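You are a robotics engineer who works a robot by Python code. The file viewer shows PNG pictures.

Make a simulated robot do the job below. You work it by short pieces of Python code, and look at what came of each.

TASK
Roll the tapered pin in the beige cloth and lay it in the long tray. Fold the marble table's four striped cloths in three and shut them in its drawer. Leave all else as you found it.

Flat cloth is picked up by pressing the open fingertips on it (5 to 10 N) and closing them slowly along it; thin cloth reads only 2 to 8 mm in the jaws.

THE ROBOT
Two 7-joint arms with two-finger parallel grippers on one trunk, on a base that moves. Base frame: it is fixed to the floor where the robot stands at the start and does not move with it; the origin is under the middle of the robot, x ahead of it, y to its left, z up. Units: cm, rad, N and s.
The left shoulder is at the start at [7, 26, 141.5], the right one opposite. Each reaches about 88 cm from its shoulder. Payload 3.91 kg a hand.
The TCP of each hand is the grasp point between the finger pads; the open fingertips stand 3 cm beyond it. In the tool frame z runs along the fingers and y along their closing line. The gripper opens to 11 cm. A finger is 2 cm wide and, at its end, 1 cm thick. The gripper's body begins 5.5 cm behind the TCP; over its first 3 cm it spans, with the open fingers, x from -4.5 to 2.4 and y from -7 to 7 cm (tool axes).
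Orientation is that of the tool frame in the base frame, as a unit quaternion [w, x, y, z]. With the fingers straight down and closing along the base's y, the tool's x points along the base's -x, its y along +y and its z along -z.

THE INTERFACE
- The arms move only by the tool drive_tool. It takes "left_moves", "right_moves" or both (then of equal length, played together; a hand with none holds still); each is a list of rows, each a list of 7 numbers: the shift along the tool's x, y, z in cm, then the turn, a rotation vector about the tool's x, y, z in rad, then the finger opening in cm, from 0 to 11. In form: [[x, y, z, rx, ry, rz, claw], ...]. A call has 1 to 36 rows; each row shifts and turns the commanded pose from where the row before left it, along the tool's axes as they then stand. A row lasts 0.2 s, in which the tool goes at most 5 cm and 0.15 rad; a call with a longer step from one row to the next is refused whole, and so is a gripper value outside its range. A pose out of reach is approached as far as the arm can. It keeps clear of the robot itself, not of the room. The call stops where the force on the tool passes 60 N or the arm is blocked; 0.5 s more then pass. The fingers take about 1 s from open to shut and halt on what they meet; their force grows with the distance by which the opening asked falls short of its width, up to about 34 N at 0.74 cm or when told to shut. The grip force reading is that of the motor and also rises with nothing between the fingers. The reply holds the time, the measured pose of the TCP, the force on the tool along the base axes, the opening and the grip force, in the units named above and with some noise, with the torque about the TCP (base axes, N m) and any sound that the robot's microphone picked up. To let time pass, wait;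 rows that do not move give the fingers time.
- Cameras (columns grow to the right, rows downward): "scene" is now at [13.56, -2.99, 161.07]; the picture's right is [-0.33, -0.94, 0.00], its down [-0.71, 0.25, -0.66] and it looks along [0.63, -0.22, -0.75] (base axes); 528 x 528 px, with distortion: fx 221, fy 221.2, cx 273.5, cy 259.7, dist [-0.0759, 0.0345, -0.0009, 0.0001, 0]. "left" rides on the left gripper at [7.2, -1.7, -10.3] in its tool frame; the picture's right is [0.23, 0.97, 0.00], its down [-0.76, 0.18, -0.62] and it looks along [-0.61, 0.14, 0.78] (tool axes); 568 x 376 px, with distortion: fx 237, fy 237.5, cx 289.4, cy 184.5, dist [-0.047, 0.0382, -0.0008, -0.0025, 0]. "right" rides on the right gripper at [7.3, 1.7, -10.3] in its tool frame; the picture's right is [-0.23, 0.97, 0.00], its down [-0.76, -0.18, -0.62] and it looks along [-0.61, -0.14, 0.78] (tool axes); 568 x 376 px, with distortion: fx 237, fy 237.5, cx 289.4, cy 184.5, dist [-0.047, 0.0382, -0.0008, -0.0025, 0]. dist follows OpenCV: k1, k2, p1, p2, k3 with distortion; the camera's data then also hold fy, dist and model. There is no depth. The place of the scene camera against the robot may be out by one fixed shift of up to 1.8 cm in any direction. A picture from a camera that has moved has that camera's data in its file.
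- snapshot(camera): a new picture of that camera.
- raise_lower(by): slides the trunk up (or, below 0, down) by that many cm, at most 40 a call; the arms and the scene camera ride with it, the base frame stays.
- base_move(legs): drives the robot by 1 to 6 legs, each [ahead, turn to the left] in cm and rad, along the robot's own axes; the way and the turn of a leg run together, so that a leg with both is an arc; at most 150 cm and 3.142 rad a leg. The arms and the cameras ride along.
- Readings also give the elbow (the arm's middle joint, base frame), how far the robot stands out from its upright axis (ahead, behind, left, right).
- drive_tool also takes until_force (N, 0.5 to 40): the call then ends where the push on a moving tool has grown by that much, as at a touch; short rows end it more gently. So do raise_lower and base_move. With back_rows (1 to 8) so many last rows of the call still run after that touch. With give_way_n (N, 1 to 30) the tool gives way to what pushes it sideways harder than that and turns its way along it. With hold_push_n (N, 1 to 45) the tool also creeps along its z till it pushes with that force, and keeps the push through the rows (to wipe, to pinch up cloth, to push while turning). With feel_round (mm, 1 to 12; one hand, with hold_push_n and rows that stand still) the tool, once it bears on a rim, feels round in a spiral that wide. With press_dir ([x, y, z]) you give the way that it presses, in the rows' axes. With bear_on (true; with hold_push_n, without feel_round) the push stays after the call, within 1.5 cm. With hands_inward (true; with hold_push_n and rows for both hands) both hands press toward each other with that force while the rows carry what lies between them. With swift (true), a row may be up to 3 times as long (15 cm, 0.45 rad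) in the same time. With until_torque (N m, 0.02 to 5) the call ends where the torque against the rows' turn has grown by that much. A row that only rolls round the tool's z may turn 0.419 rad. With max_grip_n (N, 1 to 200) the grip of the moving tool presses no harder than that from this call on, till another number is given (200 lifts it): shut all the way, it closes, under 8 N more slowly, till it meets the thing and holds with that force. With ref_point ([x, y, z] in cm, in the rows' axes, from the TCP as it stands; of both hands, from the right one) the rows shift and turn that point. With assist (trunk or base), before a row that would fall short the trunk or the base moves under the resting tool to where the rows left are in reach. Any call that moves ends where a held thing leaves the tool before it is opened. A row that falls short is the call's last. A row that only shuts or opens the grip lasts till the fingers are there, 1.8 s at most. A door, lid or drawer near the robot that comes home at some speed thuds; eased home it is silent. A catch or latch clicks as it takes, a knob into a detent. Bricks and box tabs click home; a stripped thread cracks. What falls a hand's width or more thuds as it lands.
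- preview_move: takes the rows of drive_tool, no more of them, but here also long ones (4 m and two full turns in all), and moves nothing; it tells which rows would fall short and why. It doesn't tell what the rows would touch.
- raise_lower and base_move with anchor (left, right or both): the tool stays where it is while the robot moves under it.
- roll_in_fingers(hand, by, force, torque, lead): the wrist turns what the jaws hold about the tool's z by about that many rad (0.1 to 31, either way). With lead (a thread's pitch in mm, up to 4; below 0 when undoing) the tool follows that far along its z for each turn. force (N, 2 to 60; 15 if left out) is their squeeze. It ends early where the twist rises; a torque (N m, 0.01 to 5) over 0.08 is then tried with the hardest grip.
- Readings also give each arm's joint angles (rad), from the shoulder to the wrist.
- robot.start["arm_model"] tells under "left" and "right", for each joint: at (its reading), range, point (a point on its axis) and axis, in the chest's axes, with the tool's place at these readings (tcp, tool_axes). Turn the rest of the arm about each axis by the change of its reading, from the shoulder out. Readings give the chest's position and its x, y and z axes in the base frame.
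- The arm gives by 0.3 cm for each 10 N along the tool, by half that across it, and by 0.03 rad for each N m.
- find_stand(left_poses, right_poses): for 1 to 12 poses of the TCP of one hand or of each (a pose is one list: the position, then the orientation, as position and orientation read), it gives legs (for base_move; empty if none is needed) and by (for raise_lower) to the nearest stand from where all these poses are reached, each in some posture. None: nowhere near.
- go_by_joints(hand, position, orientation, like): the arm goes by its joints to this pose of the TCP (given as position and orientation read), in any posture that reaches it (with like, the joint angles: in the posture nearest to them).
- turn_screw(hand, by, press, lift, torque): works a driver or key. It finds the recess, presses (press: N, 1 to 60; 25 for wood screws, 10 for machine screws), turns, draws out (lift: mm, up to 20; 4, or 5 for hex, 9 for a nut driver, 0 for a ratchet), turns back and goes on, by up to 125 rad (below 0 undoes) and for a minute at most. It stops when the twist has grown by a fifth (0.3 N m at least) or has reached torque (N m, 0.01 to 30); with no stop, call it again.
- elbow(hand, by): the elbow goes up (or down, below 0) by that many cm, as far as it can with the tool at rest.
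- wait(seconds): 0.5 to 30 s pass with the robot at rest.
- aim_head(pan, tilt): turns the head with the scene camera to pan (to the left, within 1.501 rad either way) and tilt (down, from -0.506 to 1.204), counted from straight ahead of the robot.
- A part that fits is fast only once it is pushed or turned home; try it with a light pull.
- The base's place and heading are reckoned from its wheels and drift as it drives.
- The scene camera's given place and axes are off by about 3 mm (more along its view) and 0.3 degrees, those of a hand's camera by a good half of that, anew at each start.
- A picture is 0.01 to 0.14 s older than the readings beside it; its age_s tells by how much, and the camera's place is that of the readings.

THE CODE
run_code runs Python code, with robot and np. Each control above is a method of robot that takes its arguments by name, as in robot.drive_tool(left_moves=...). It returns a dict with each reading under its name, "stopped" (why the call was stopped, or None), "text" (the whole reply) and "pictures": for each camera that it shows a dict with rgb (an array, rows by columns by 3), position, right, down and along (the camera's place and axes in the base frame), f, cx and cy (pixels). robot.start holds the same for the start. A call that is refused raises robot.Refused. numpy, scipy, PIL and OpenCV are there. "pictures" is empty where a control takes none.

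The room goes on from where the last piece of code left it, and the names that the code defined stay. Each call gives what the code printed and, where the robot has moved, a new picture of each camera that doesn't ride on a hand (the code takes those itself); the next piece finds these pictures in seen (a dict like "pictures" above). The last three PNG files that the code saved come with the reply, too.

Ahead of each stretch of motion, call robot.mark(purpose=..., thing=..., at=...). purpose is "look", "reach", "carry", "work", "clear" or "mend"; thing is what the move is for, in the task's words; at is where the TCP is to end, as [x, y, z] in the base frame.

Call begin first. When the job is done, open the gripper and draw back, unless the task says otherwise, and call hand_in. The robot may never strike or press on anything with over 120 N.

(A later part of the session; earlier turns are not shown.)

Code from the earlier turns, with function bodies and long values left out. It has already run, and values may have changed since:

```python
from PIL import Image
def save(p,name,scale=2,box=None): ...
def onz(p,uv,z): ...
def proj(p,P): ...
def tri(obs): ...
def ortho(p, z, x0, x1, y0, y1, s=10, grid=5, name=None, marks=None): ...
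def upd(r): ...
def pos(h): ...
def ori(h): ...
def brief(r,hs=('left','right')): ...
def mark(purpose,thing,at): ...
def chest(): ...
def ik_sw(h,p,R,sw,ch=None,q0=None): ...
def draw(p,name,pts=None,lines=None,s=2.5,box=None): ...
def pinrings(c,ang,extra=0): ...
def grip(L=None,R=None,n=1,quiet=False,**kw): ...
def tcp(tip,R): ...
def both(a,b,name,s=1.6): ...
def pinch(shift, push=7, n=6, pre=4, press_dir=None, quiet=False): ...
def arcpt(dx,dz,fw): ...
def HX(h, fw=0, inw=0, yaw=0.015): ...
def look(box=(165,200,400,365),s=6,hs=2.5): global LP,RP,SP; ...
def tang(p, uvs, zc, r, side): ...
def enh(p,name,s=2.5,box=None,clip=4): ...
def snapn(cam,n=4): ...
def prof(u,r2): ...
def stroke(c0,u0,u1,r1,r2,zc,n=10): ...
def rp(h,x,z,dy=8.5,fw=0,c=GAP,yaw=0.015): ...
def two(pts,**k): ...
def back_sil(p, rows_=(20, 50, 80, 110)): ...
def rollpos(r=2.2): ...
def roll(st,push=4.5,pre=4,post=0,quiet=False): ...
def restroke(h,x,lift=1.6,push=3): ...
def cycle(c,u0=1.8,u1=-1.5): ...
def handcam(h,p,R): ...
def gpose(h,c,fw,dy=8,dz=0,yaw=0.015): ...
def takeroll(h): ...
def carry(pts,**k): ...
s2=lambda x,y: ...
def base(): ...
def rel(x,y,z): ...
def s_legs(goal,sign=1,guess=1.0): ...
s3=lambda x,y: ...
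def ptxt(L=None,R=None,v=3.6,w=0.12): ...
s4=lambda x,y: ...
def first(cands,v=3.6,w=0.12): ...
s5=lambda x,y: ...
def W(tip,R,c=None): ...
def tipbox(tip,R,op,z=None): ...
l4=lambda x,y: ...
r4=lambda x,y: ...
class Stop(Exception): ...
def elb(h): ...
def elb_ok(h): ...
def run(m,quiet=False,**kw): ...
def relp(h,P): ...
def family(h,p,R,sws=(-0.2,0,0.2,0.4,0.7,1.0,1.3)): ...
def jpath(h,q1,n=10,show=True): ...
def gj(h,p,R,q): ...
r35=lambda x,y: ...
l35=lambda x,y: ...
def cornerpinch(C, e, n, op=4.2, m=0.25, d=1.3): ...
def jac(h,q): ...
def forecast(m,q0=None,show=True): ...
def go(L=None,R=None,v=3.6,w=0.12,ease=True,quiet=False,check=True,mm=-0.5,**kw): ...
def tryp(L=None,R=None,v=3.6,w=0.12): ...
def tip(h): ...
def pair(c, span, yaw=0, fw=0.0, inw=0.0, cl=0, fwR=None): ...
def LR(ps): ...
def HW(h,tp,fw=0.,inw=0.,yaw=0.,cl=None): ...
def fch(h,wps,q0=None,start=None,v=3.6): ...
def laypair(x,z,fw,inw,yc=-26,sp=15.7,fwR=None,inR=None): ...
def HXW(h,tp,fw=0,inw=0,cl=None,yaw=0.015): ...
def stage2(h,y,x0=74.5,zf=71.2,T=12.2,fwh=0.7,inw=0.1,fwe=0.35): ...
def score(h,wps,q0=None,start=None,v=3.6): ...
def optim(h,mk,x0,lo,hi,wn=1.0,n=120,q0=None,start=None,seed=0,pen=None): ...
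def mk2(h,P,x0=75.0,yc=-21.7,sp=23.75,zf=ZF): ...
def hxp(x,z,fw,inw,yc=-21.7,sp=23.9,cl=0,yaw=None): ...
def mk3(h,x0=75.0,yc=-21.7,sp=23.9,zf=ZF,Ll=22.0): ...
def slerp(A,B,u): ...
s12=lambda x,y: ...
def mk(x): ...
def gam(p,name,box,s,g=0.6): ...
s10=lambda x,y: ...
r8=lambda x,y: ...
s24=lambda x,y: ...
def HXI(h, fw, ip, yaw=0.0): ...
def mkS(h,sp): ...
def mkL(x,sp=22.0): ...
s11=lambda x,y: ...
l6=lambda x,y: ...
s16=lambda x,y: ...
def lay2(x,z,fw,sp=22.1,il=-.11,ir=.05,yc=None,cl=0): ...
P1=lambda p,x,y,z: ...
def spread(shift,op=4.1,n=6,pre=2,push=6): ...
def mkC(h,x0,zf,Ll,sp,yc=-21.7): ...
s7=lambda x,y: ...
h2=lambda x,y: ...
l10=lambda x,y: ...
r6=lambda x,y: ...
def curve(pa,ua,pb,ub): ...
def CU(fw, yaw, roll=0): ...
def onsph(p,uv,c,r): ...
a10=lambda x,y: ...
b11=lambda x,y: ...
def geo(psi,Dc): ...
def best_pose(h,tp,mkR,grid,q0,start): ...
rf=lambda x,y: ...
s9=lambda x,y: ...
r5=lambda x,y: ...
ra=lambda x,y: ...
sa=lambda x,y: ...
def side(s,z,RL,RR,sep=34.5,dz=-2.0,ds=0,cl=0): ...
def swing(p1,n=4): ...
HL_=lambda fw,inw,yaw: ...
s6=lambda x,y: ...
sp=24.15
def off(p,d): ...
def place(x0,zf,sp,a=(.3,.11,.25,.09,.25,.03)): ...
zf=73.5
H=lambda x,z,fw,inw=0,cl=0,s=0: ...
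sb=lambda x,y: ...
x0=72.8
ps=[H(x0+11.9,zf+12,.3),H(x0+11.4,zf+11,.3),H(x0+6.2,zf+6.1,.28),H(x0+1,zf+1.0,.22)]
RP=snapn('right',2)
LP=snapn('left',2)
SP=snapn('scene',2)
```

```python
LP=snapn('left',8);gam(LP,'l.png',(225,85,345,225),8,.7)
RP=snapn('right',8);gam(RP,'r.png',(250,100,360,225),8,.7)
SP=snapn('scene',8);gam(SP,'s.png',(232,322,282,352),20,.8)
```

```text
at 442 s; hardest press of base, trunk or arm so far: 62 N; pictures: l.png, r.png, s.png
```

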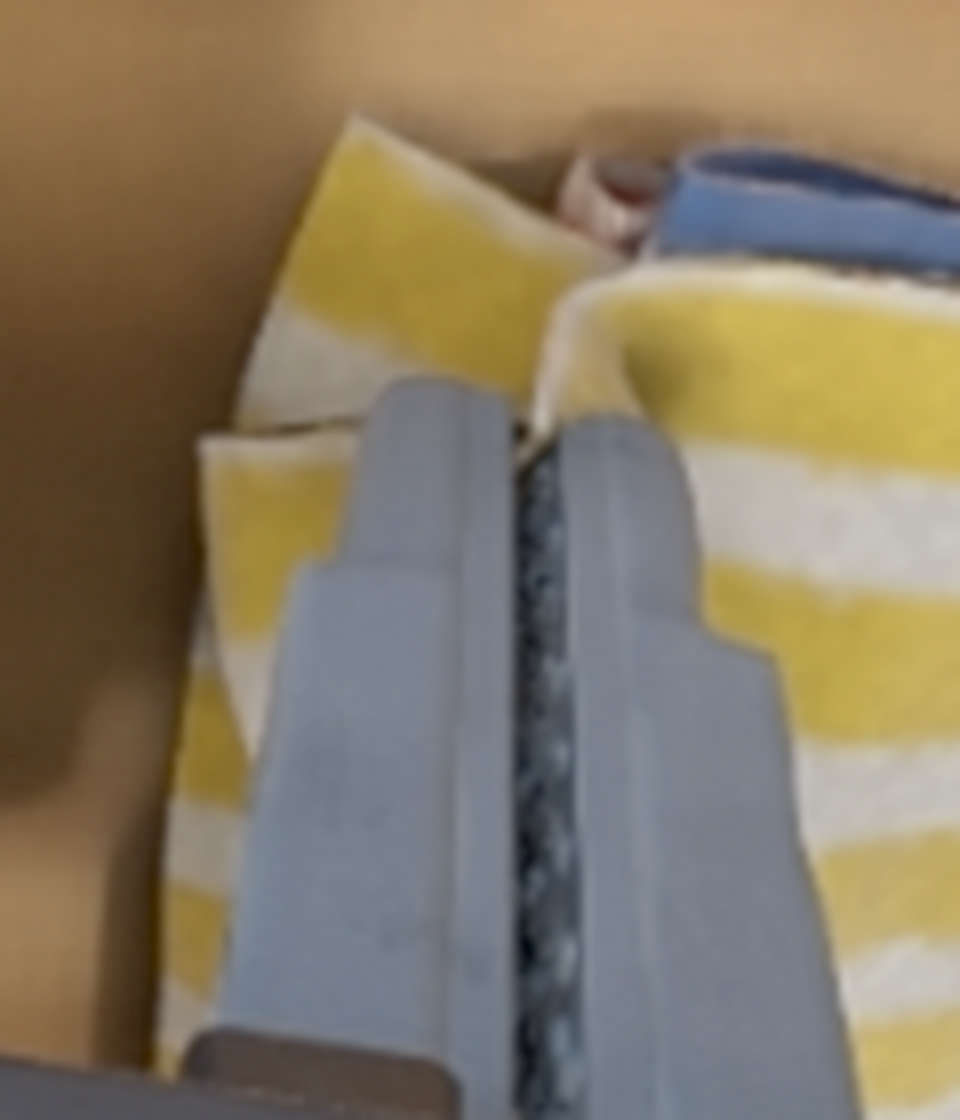

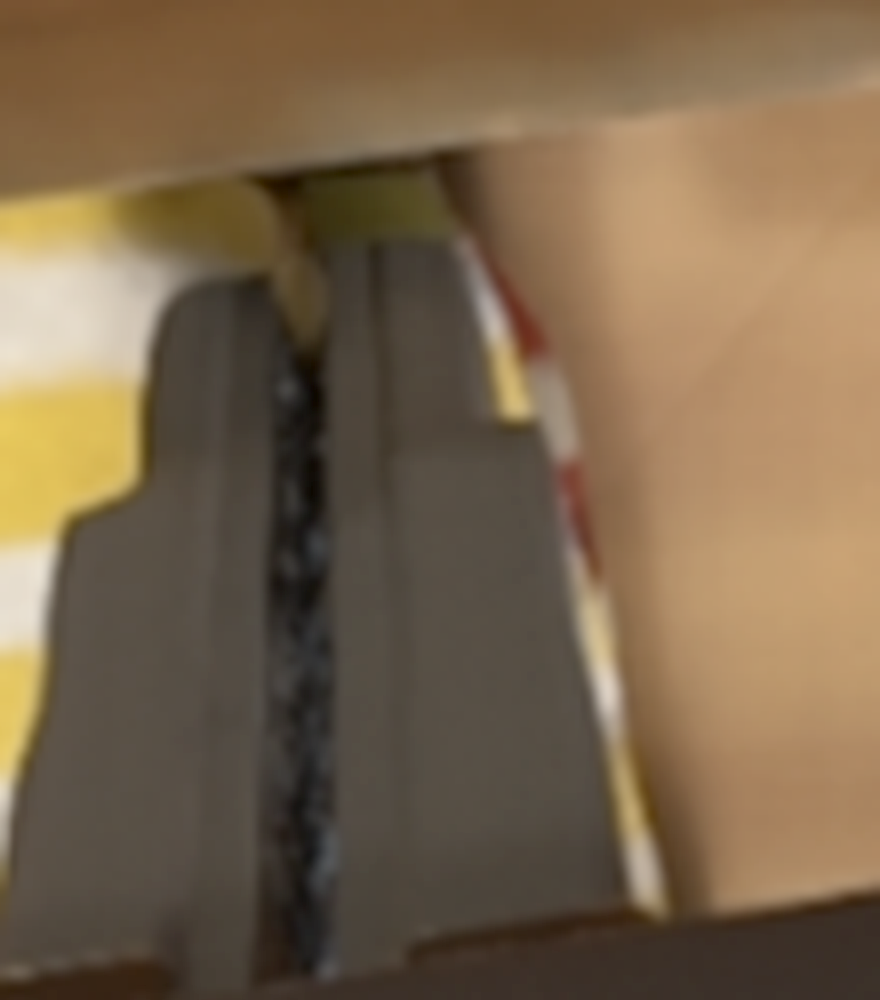

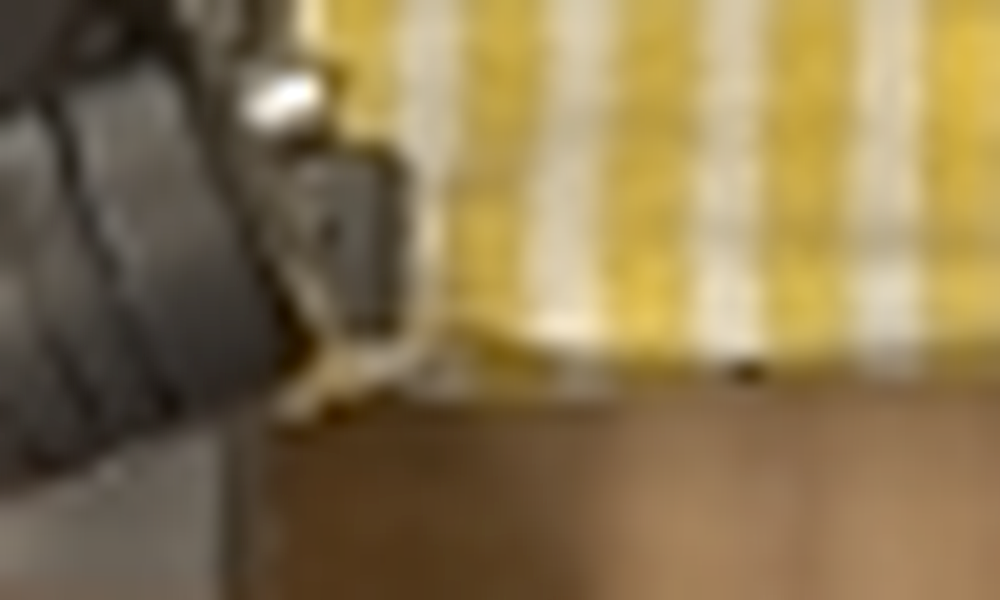

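```python
ps=[H(73.3,75.2,.2,cl=3.6),H(73.3,78.5,.2,cl=4.2,s=.4),hxp(76.5,87,.25,.1,sp=28,yaw=0,cl=4.2)]
mark('clear','yellow striped cloth',ps[-1][0][0])
r=go(**LR(ps),v=[.35,2,3.2],w=.1)
RP=snapn('right',3);LP=snapn('left',3);SP=snapn('scene',3)
gam(LP,'l.png',(190,35,380,235),5,.7);gam(RP,'r.png',(210,35,400,235),5,.7);gam(SP,'s.png',(222,270,330,355),10,.8)
```

```text
t 444.4 stopped=None
 l p=[75.67, -7.41, 89.92] F=[0.0, -0.2, -0.1] open=4.12 g=0.0 elb=[77.3, 17.3, 124.4] j=[1.11, 0.433, -2.025, 1.983, -0.935, -0.871, 1.363]
 r p=[75.71, -36.13, 89.87] F=[0.4, -0.1, 0.2] open=4.15 g=0.1 elb=[78.0, -60.4, 124.5] j=[1.121, 0.405, -2.039, 1.976, -0.946, -0.867, 1.401]
  >> left joints allow a turn about the tool's z of: [4.538, -1.745] | right joints allow a turn about the tool's z of: [1.745, -4.538] | hardest press of base, trunk or arm so far: 62 N | stops so far: 2
at 444 s; hardest press of base, trunk or arm so far: 62 N; pictures: scene, l.png, r.png, s.png
```

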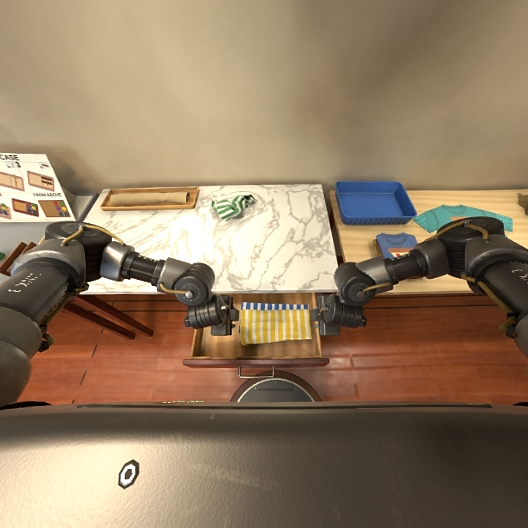

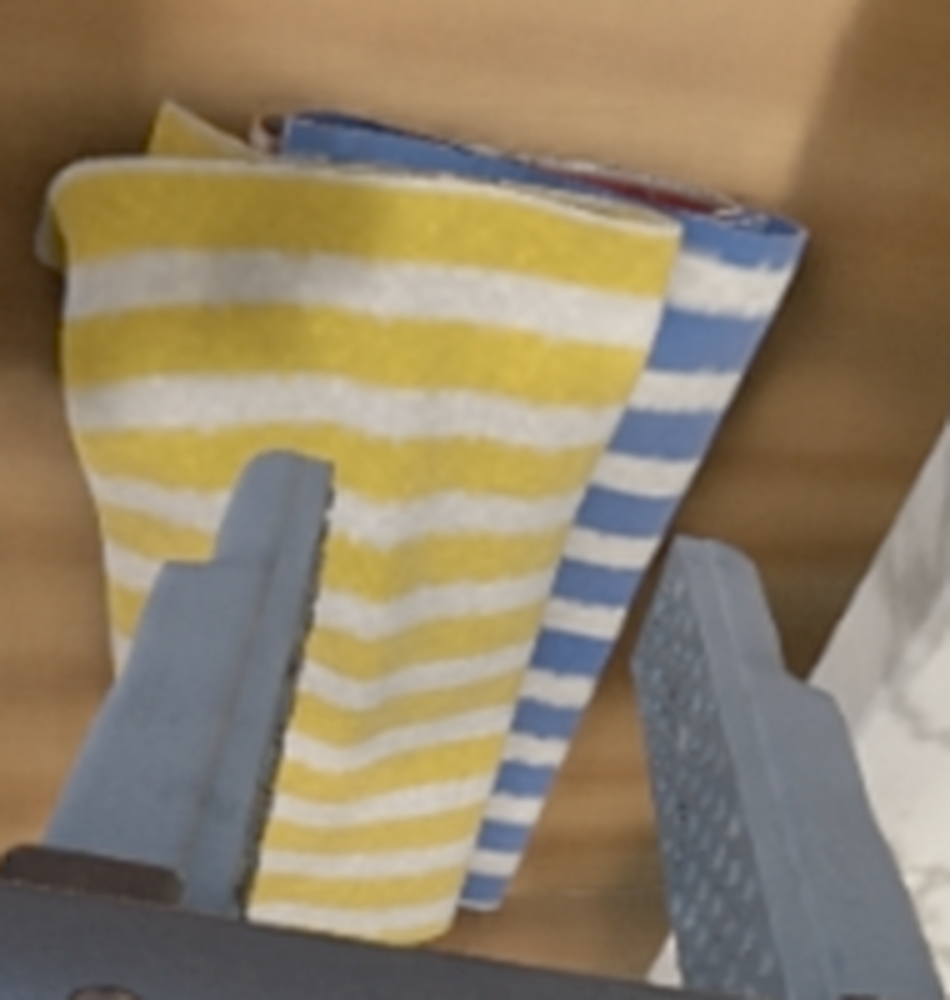

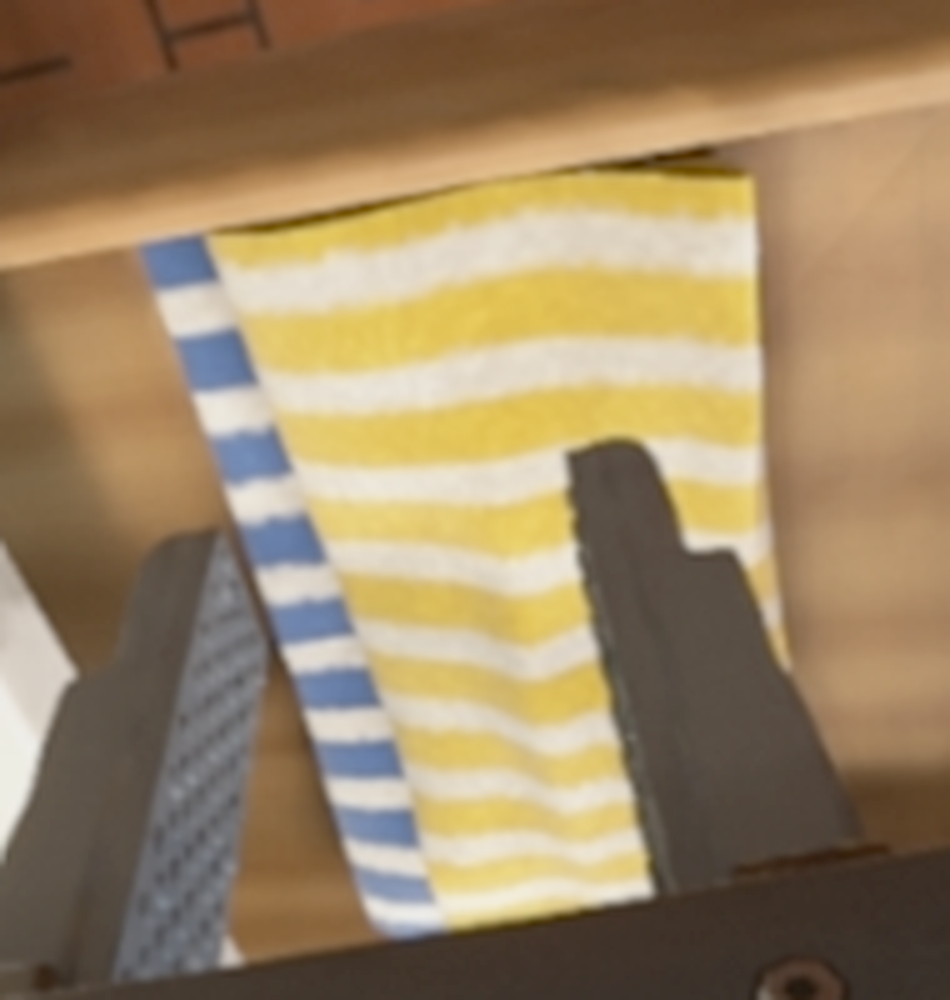

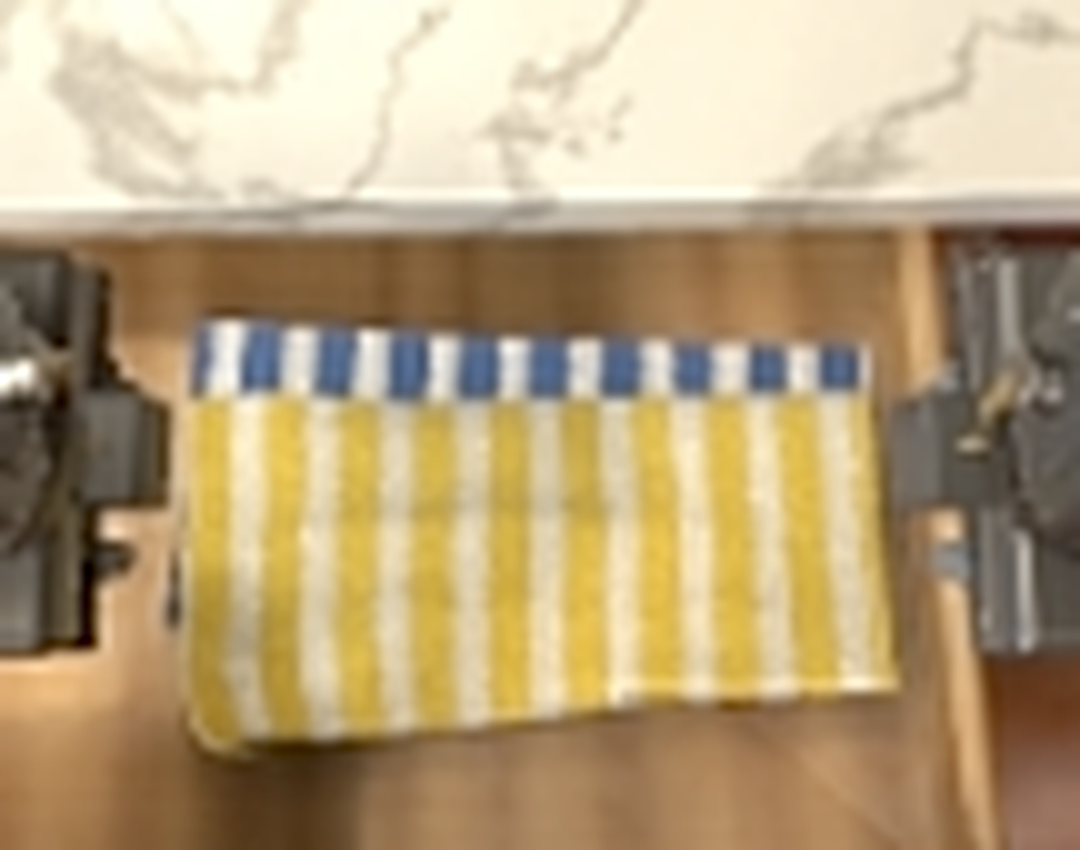

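```python
l5=lambda x,y:(190+x/5-.5,35+y/5-.5);r5=lambda x,y:(210+x/5-.5,35+y/5-.5)
print('far left',tri([(LP,l5(682,228)),(SP,sb(185,398))]))
print('near right',tri([(RP,r5(753,177)),(SP,sb(897,688))]))
print('near left',tri([(LP,l5(40,250)),(SP,sb(235,757))]))
print('far right',tri([(LP,l5(440,940)),(SP,sb(872,395))]))
for a,b in (((62,315),(265,752)),((72,425),(340,742)),((97,500),(410,735))): print(tri([(LP,l5(*a)),(SP,sb(*b))]))
ortho(SP,73.5,66,92,-40,-4,s=25,grid=2,name='o.png');ortho(LP,73.5,66,92,-24,-4,s=35,grid=2,name='ol.png');
gam(LP,'l.png',(190,45,270,110),13,.7)
```

```text
far left (array([83.98, -7.96, 74.24]), [array([0.8, 0. ]), array([0. , 0.2])])
near right (array([ 72.35, -35.46,  75.6 ]), [array([-0.1,  0. ]), array([-0.,  0.])])
near left (array([ 70.41, -10.78,  73.14]), [array([-0.8, -0.5]), array([ 0.1, -0.2])])
far right (array([ 84.31, -35.75,  73.59]), [array([0.9, 0.2]), array([0. , 0.4])])
(array([ 70.69, -11.98,  73.4 ]), [array([-2.1, -1.1]), array([ 0.2, -0.6])])
(array([ 70.97, -14.73,  73.34]), [array([-0.9, -0.4]), array([ 0.1, -0.3])])
(array([ 71.48, -17.33,  72.48]), [array([-1.2, -0.5]), array([ 0.1, -0.4])])
at 444 s; hardest press of base, trunk or arm so far: 62 N; pictures: o.png, ol.png, l.png
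```

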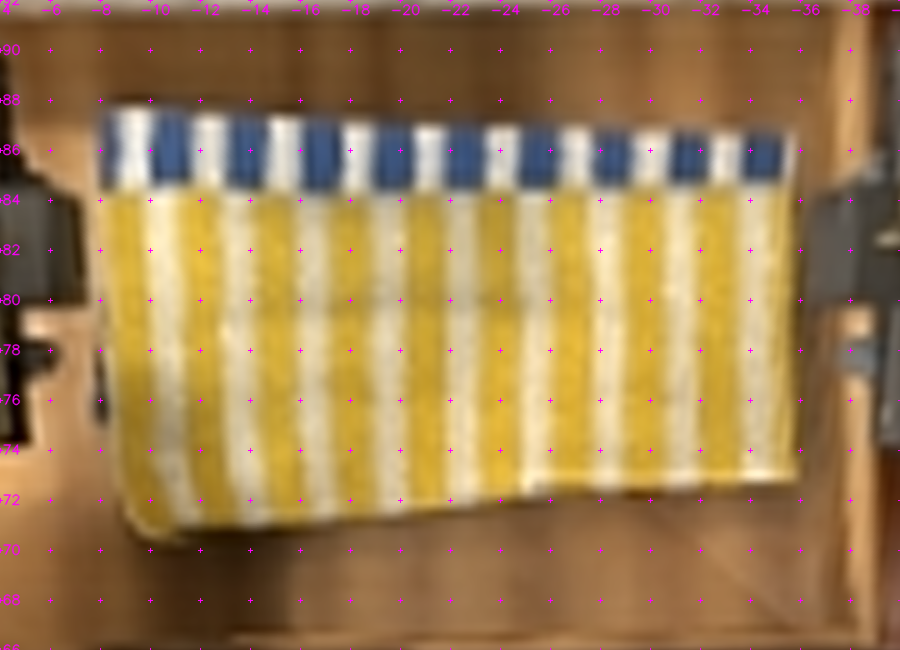

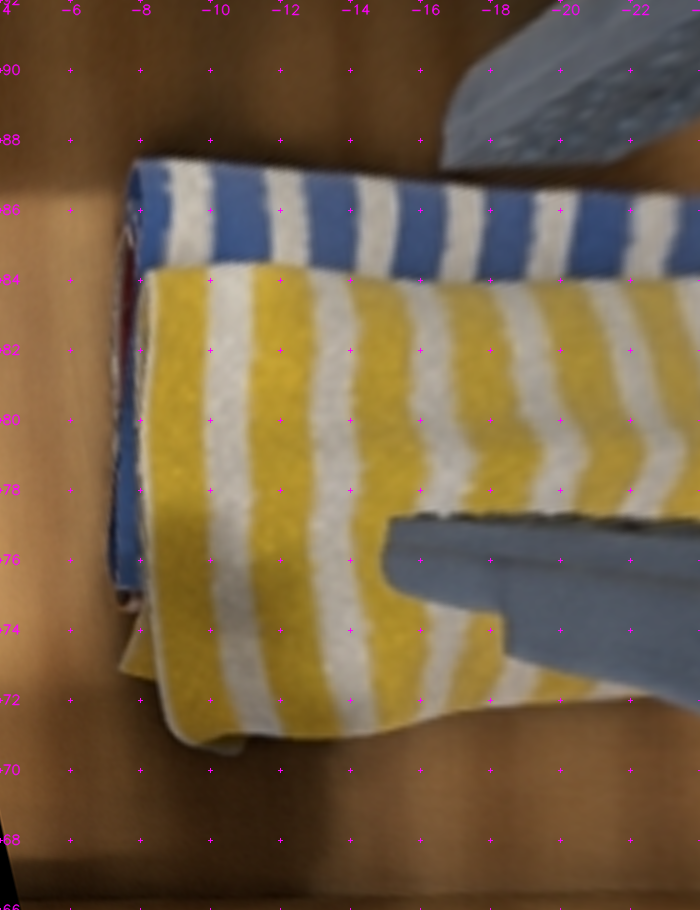

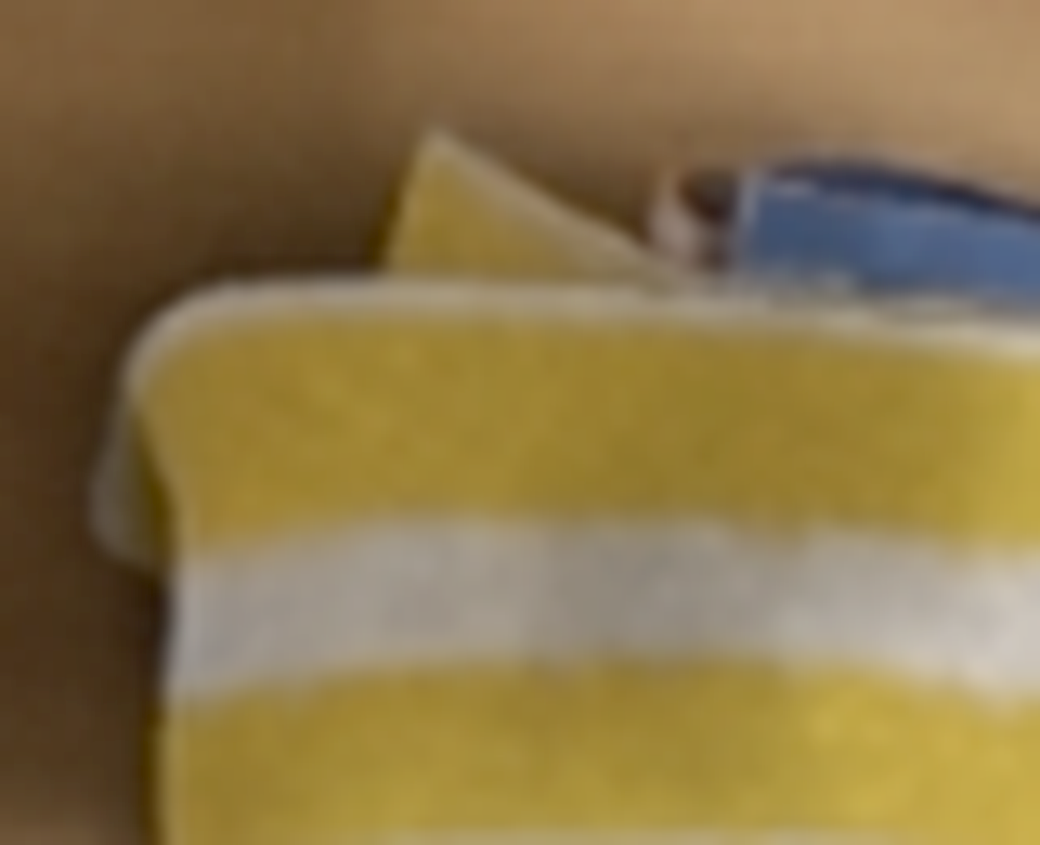

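```python
LP=snapn('left',12);gam(LP,'l.png',(235,48,360,98),11,.75)
RP=snapn('right',12);gam(RP,'r.png',(235,55,370,100),10,.75)
im=Image.fromarray(LP['rgb']).crop((190,55,360,230)).resize((1020,1050),Image.LANCZOS);a=np.array(im).astype(float)[...,0];a=np.clip((a-150)/(235-150),0,1);Image.fromarray((a*255).astype('u1')).save('e.png')
```

```text
at 444 s; hardest press of base, trunk or arm so far: 62 N; pictures: l.png, r.png, e.png
```

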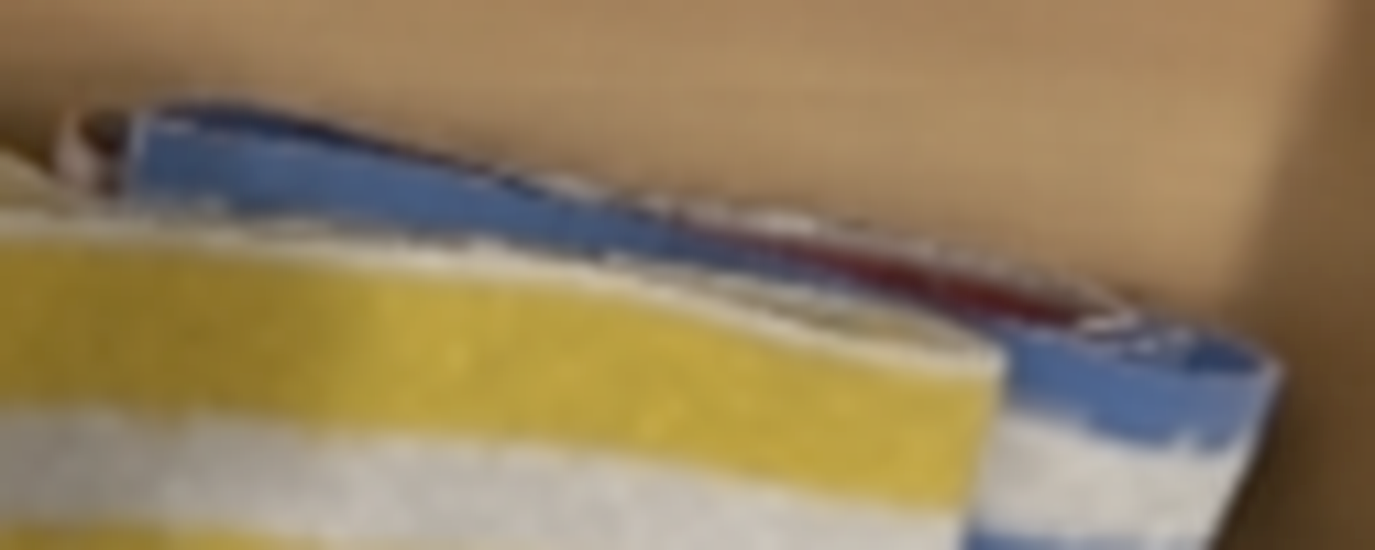

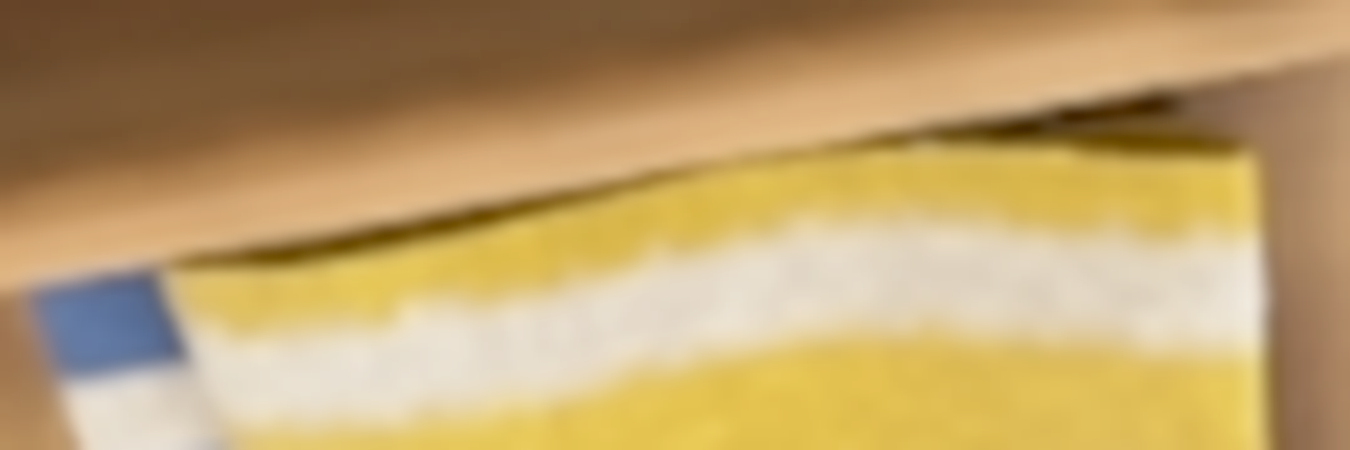

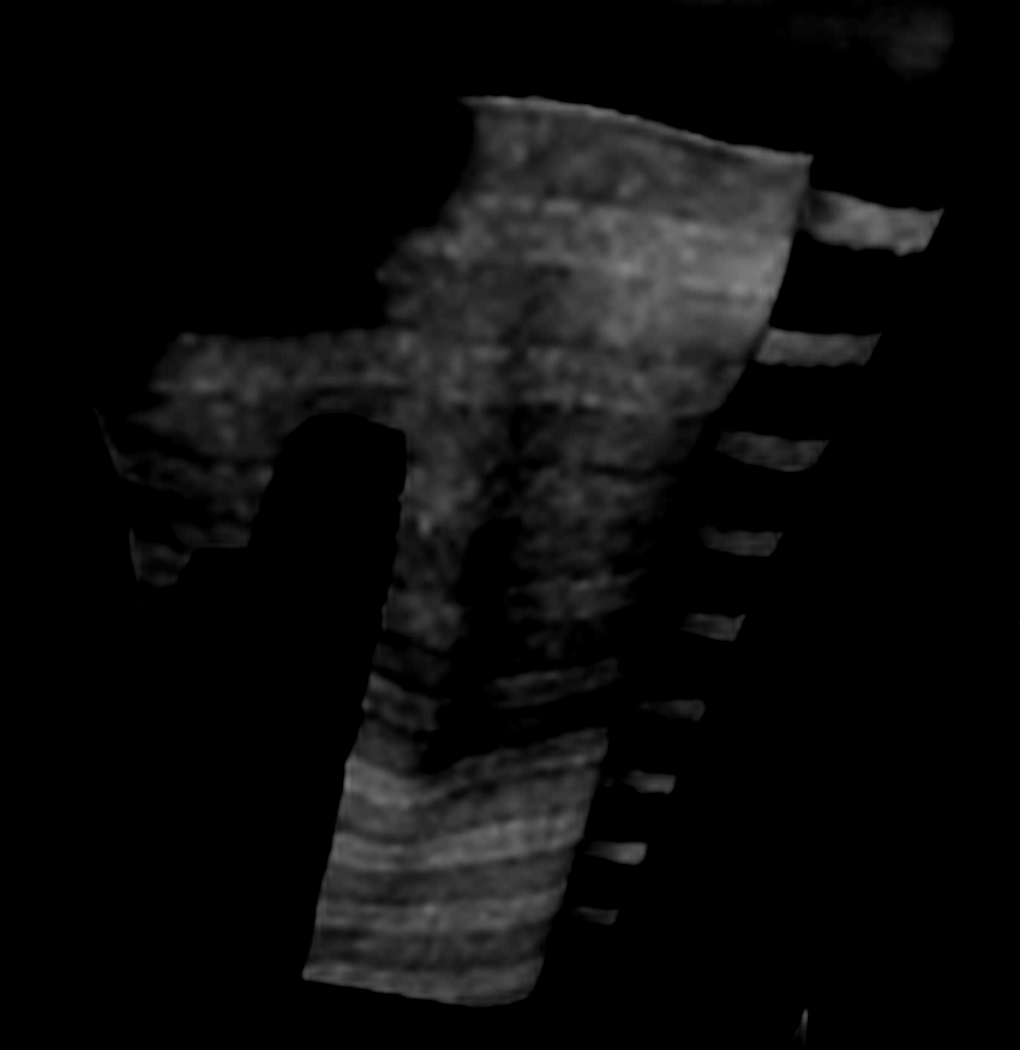

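```python
SP=snapn('scene',8)
from scipy.ndimage import gaussian_filter
def feat(p,z,box,s=8):
    a=ortho(p,z,*box,s=s,grid=0).astype(float);f=(a[...,2]+1)/(a[...,0]+a[...,1]+2);return f,a
box=(70,88,-36,-8);zs=np.arange(71,79,.1)
def relief(A,B,sg=(3,9)):
    C=[]
    for z in zs:
        fa,_=feat(A,z,box);fb,_=feat(B,z,box)
        fa=fa-gaussian_filter(fa,(0,12));fb=fb-gaussian_filter(fb,(0,12))
        C.append(gaussian_filter(fa*fb,sg)/np.sqrt(gaussian_filter(fa*fa,sg)*gaussian_filter(fb*fb,sg)+1e-12))
    return np.array(C)
C=relief(LP,SP);C2=relief(RP,SP)
for nm,CC,ys in (('L',C,(-13,-16,-19,-22,-25,-28)),('R',C2,(-32,-29,-26,-23,-20,-17))):
  for y in ys:
    j=int((-8-y)*8);row=[]
    for x in np.arange(72.5,84.6,1):
        i=int((88-x)*8);m=(zs>72.9)&(zs<76.6);c=np.where(m,CC[:,i,j],-1);row.append('%.1f%s'%(zs[c.argmax()],'' if c.max()>.8 else '?'))
    print(nm,y,' '.join(row))
```

```text
L -13 73.5 73.6 73.5 73.3 73.1 73.3 73.6 73.5 73.3 73.5 73.7 73.6 73.3
L -16 73.1 73.4 73.7 73.0? 73.0? 73.5 73.9 73.7 73.3 73.3 73.3 73.1 75.8?
L -19 75.6? 73.1? 73.1? 75.5? 76.6? 73.8 74.1 73.9 73.4 73.1 73.0 75.3 75.2
L -22 73.0? 73.5? 74.2? 76.6? 76.2? 76.5 73.9 73.8 73.4 73.1 75.2 75.0 75.0
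L -25 76.6? 76.6? 74.8? 74.6? 75.9? 73.3 73.7 76.0 75.8 75.6 75.4 75.0? 74.8
L -28 74.7? 74.9? 76.6? 75.5? 75.5 73.2 73.5 75.9 75.9 75.8 75.6 73.0? 74.7
R -32 74.9 74.7 74.3 74.1 73.9 73.8 73.9 74.1 74.2 74.2 74.1 73.8 76.6?
R -29 74.1? 74.0 73.7 73.9 73.8 73.8 74.0 74.0 73.9 73.8 73.6 73.4 76.1
R -26 73.4? 73.6? 73.4? 74.5? 76.6? 73.7 74.1 73.9 76.6 76.3 73.0 73.0 75.7
R -23 73.0? 73.1? 74.9? 74.2? 76.6? 73.7 74.2 74.1 76.3 76.2 73.1 73.0 75.3
R -20 73.0? 74.0? 76.0? 76.4? 76.5? 73.9 74.3 76.3 76.2 73.3 73.2 73.0 75.4
R -17 75.9? 76.2? 76.6? 75.7? 75.9? 73.7 74.1 76.0 76.1 73.4 73.4 73.2 75.7
at 444 s; hardest press of base, trunk or arm so far: 62 N; pictures: none, as the robot has not moved
```

```python
mark('reach','green striped cloth',pos('left')+[19,0,0])
r=upd(robot.base_move(legs=[[19,0]]));brief(r);print(base(),chest()[0])
SP=snapn('scene',8);LP=snapn('left',4);RP=snapn('right',4)
c=proj(SP,np.array([[132,-1,84]]))[0];SB=(int(c[0]-35),int(c[1]-25));print(SB)
gam(SP,'s.png',(SB[0],SB[1],SB[0]+70,SB[1]+50),16,1.3)
ortho(SP,83,118,146,-16,14,s=30,grid=2,name='o.png');save(LP,'l.png',2)
```

```text
t 445.8 stopped=None
 l p=[94.87, -7.45, 89.67] F=[0.6, -0.1, -0.2] open=4.12 g=0.0 elb=[96.1, 17.19, 124.4] j=[1.11, 0.431, -2.025, 1.981, -0.935, -0.869, 1.363]
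 r p=[94.88, -36.1, 89.64] F=[0.9, -0.1, 0.0] open=4.15 g=0.0 elb=[96.6, -60.4, 124.5] j=[1.121, 0.405, -2.039, 1.974, -0.946, -0.866, 1.401]
  >> hardest press of base, trunk or arm so far: 62 N | stops so far: 2
[ 57.77 -21.95   0.  ] [ 58.66 -22.06 141.36]
(191, 212)
at 446 s; hardest press of base, trunk or arm so far: 62 N; pictures: scene, s.png, o.png, l.png
```

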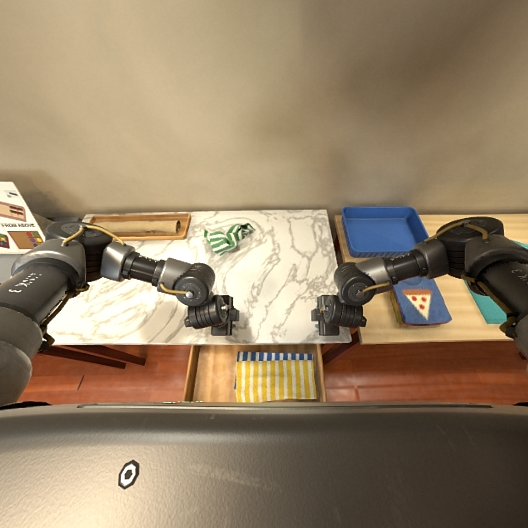

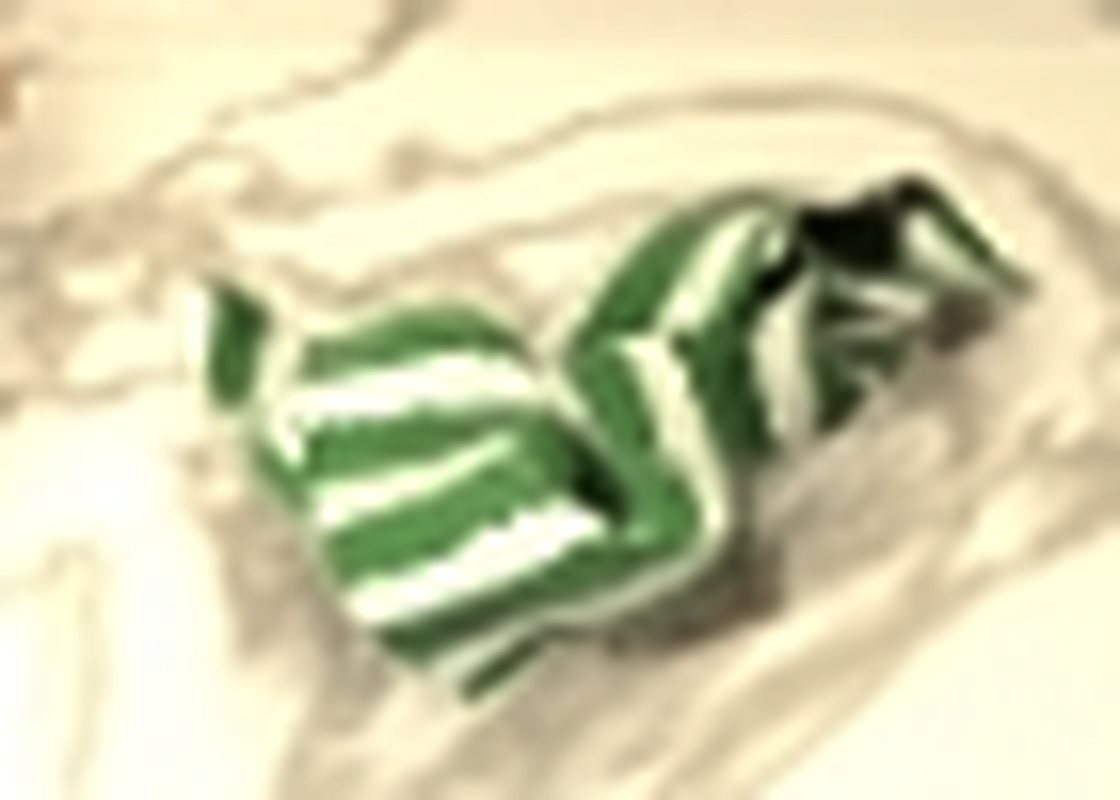

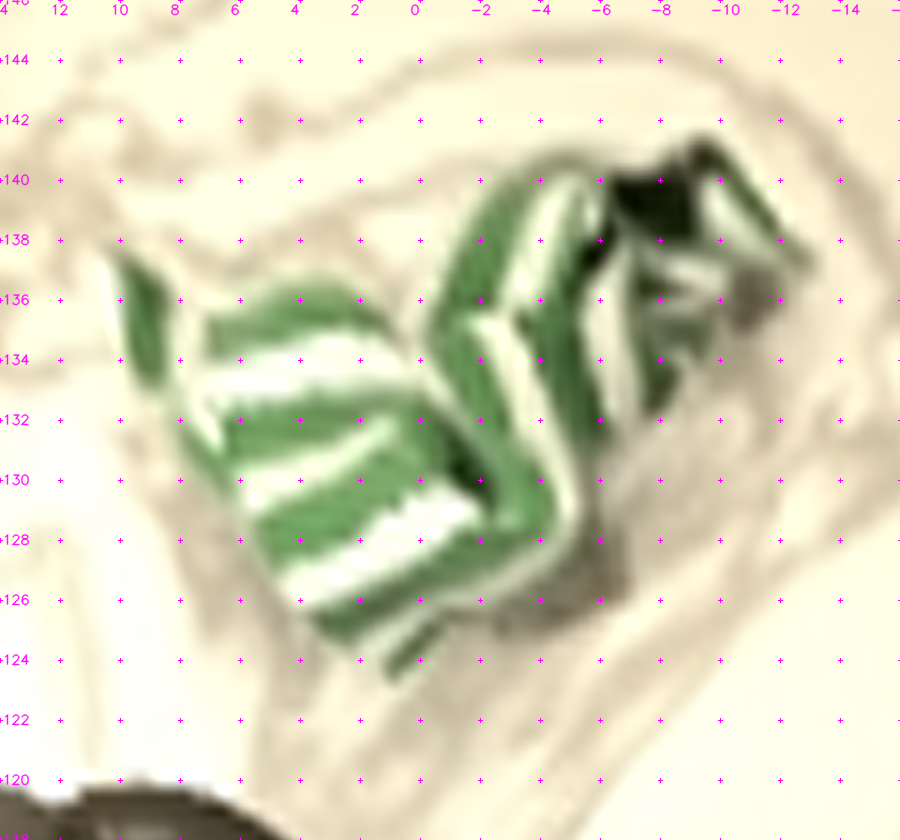

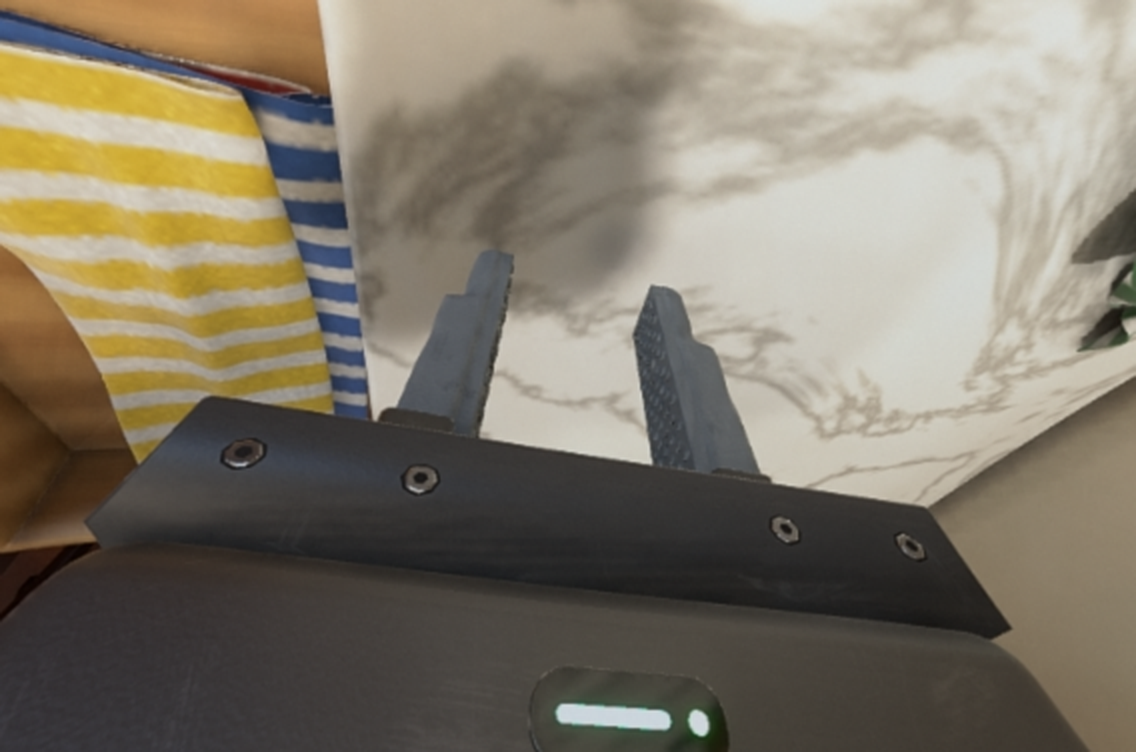

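```python
for nm,R_,tp in (('CU',CU(.7,-.1),[119.5,1.5,87.5]),('HX .6 .3',HX('left',.6,.3,0),[120,3,87.5]),('HX .6 .6',HX('left',.6,.6,0),[121,5,87.5]),('HX .7 .7',HX('left',.7,.7,.3),[121,5,87.5])):
    L=[W([107,-2,90],slerp(ori('left'),R_,.5),3.5),W(tp,R_,3.5),W([125,1.5,83.3],R_,3.5)]
    print(nm,R_[:,2].round(2),R_[:,0].round(2));tryp(L=L)
gam(RP,'r.png',(60,215,160,275),10,.9)
```

```text
CU [ 0.64 -0.06 -0.76] [ 0.76 -0.08  0.64]
18 every row is in reach
  fc left margin 18.1 at [ 41.94  35.09 127.27] end [ 41.94  35.09 127.27] q [ 1.25  0.29 -2.52  1.15 -0.07 -0.5  -0.71] err 0.00
HX .6 .3 [ 0.54 -0.3  -0.79] [ 0.17  0.96 -0.24]
11 every row is in reach
  fc left margin 23.5 at [ 38.85  40.54 124.93] end [ 37.43  41.47 123.26] q [ 1.06  0.5  -1.98  1.05 -0.13 -0.15  0.44] err 0.00
HX .6 .6 [ 0.47 -0.56 -0.68] [ 0.32  0.83 -0.47]
12 every row is in reach
  fc left margin 24.0 at [ 35.93  40.99 120.64] end [ 35.93  40.99 120.64] q [ 0.97  0.49 -1.91  0.78  0.    0.36  0.36] err 0.00
HX .7 .7 [ 0.66 -0.47 -0.58] [ 0.17  0.85 -0.49]
12 every row is in reach
  fc left margin 24.0 at [ 38.51  41.03 124.75] end [ 33.7   42.54 119.  ] q [ 0.89  0.53 -1.91  0.94  0.25  0.06  0.47] err 0.00
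at 446 s; hardest press of base, trunk or arm so far: 62 N; pictures: scene, r.png
```

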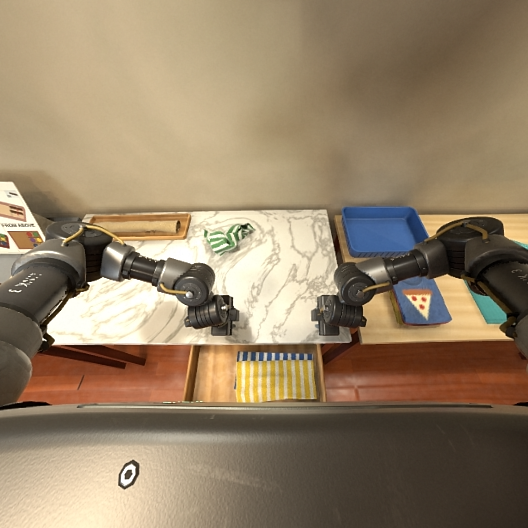

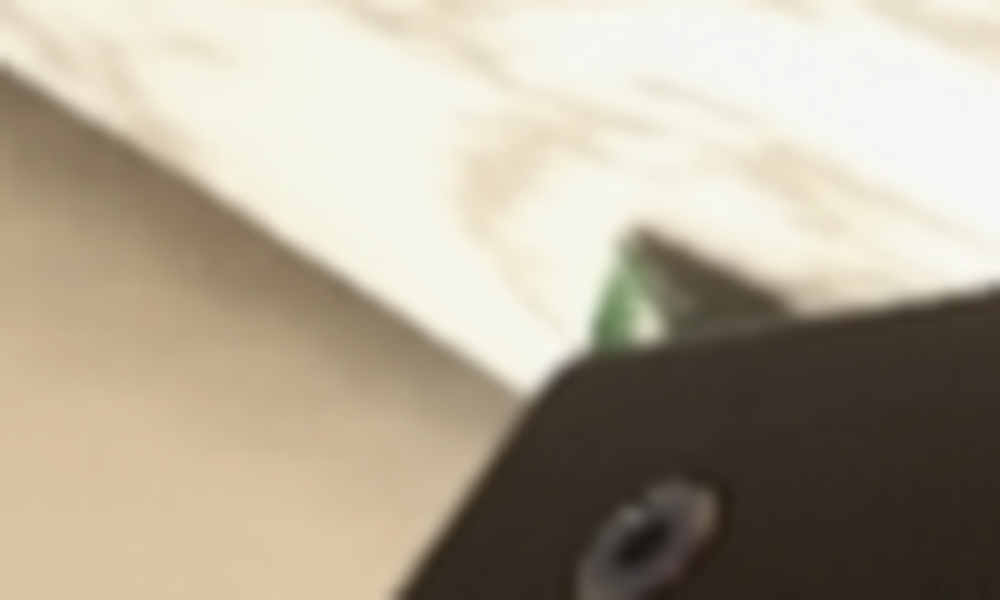

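```python
R_=HX('left',.55,.6,0)
L=[W([107,-.5,90],slerp(ori('left'),R_,.5),3.4),W([119.5,7,88],R_,3.2)]
mark('reach','green striped cloth',L[-1][0])
r=go(L=L)
SP=snapn('scene',6);LP=snapn('left',6)
save(LP,'l.png',2.3);gam(SP,'s.png',(SB[0],SB[1],SB[0]+70,SB[1]+50),16,1.3)
```

```text
t 448.4 stopped=None
 l p=[117.73, 8.7, 90.48] F=[0.5, 0.2, -0.1] open=3.22 g=0.1 elb=[89.8, 28.3, 126.2] j=[1.061, 0.773, -1.92, 1.208, -0.065, 0.239, 0.333]
  >> left joints allow a turn about the tool's z of: [3.665, -6.283] | hardest press of base, trunk or arm so far: 62 N | stops so far: 2
at 448 s; hardest press of base, trunk or arm so far: 62 N; pictures: scene, l.png, s.png
```

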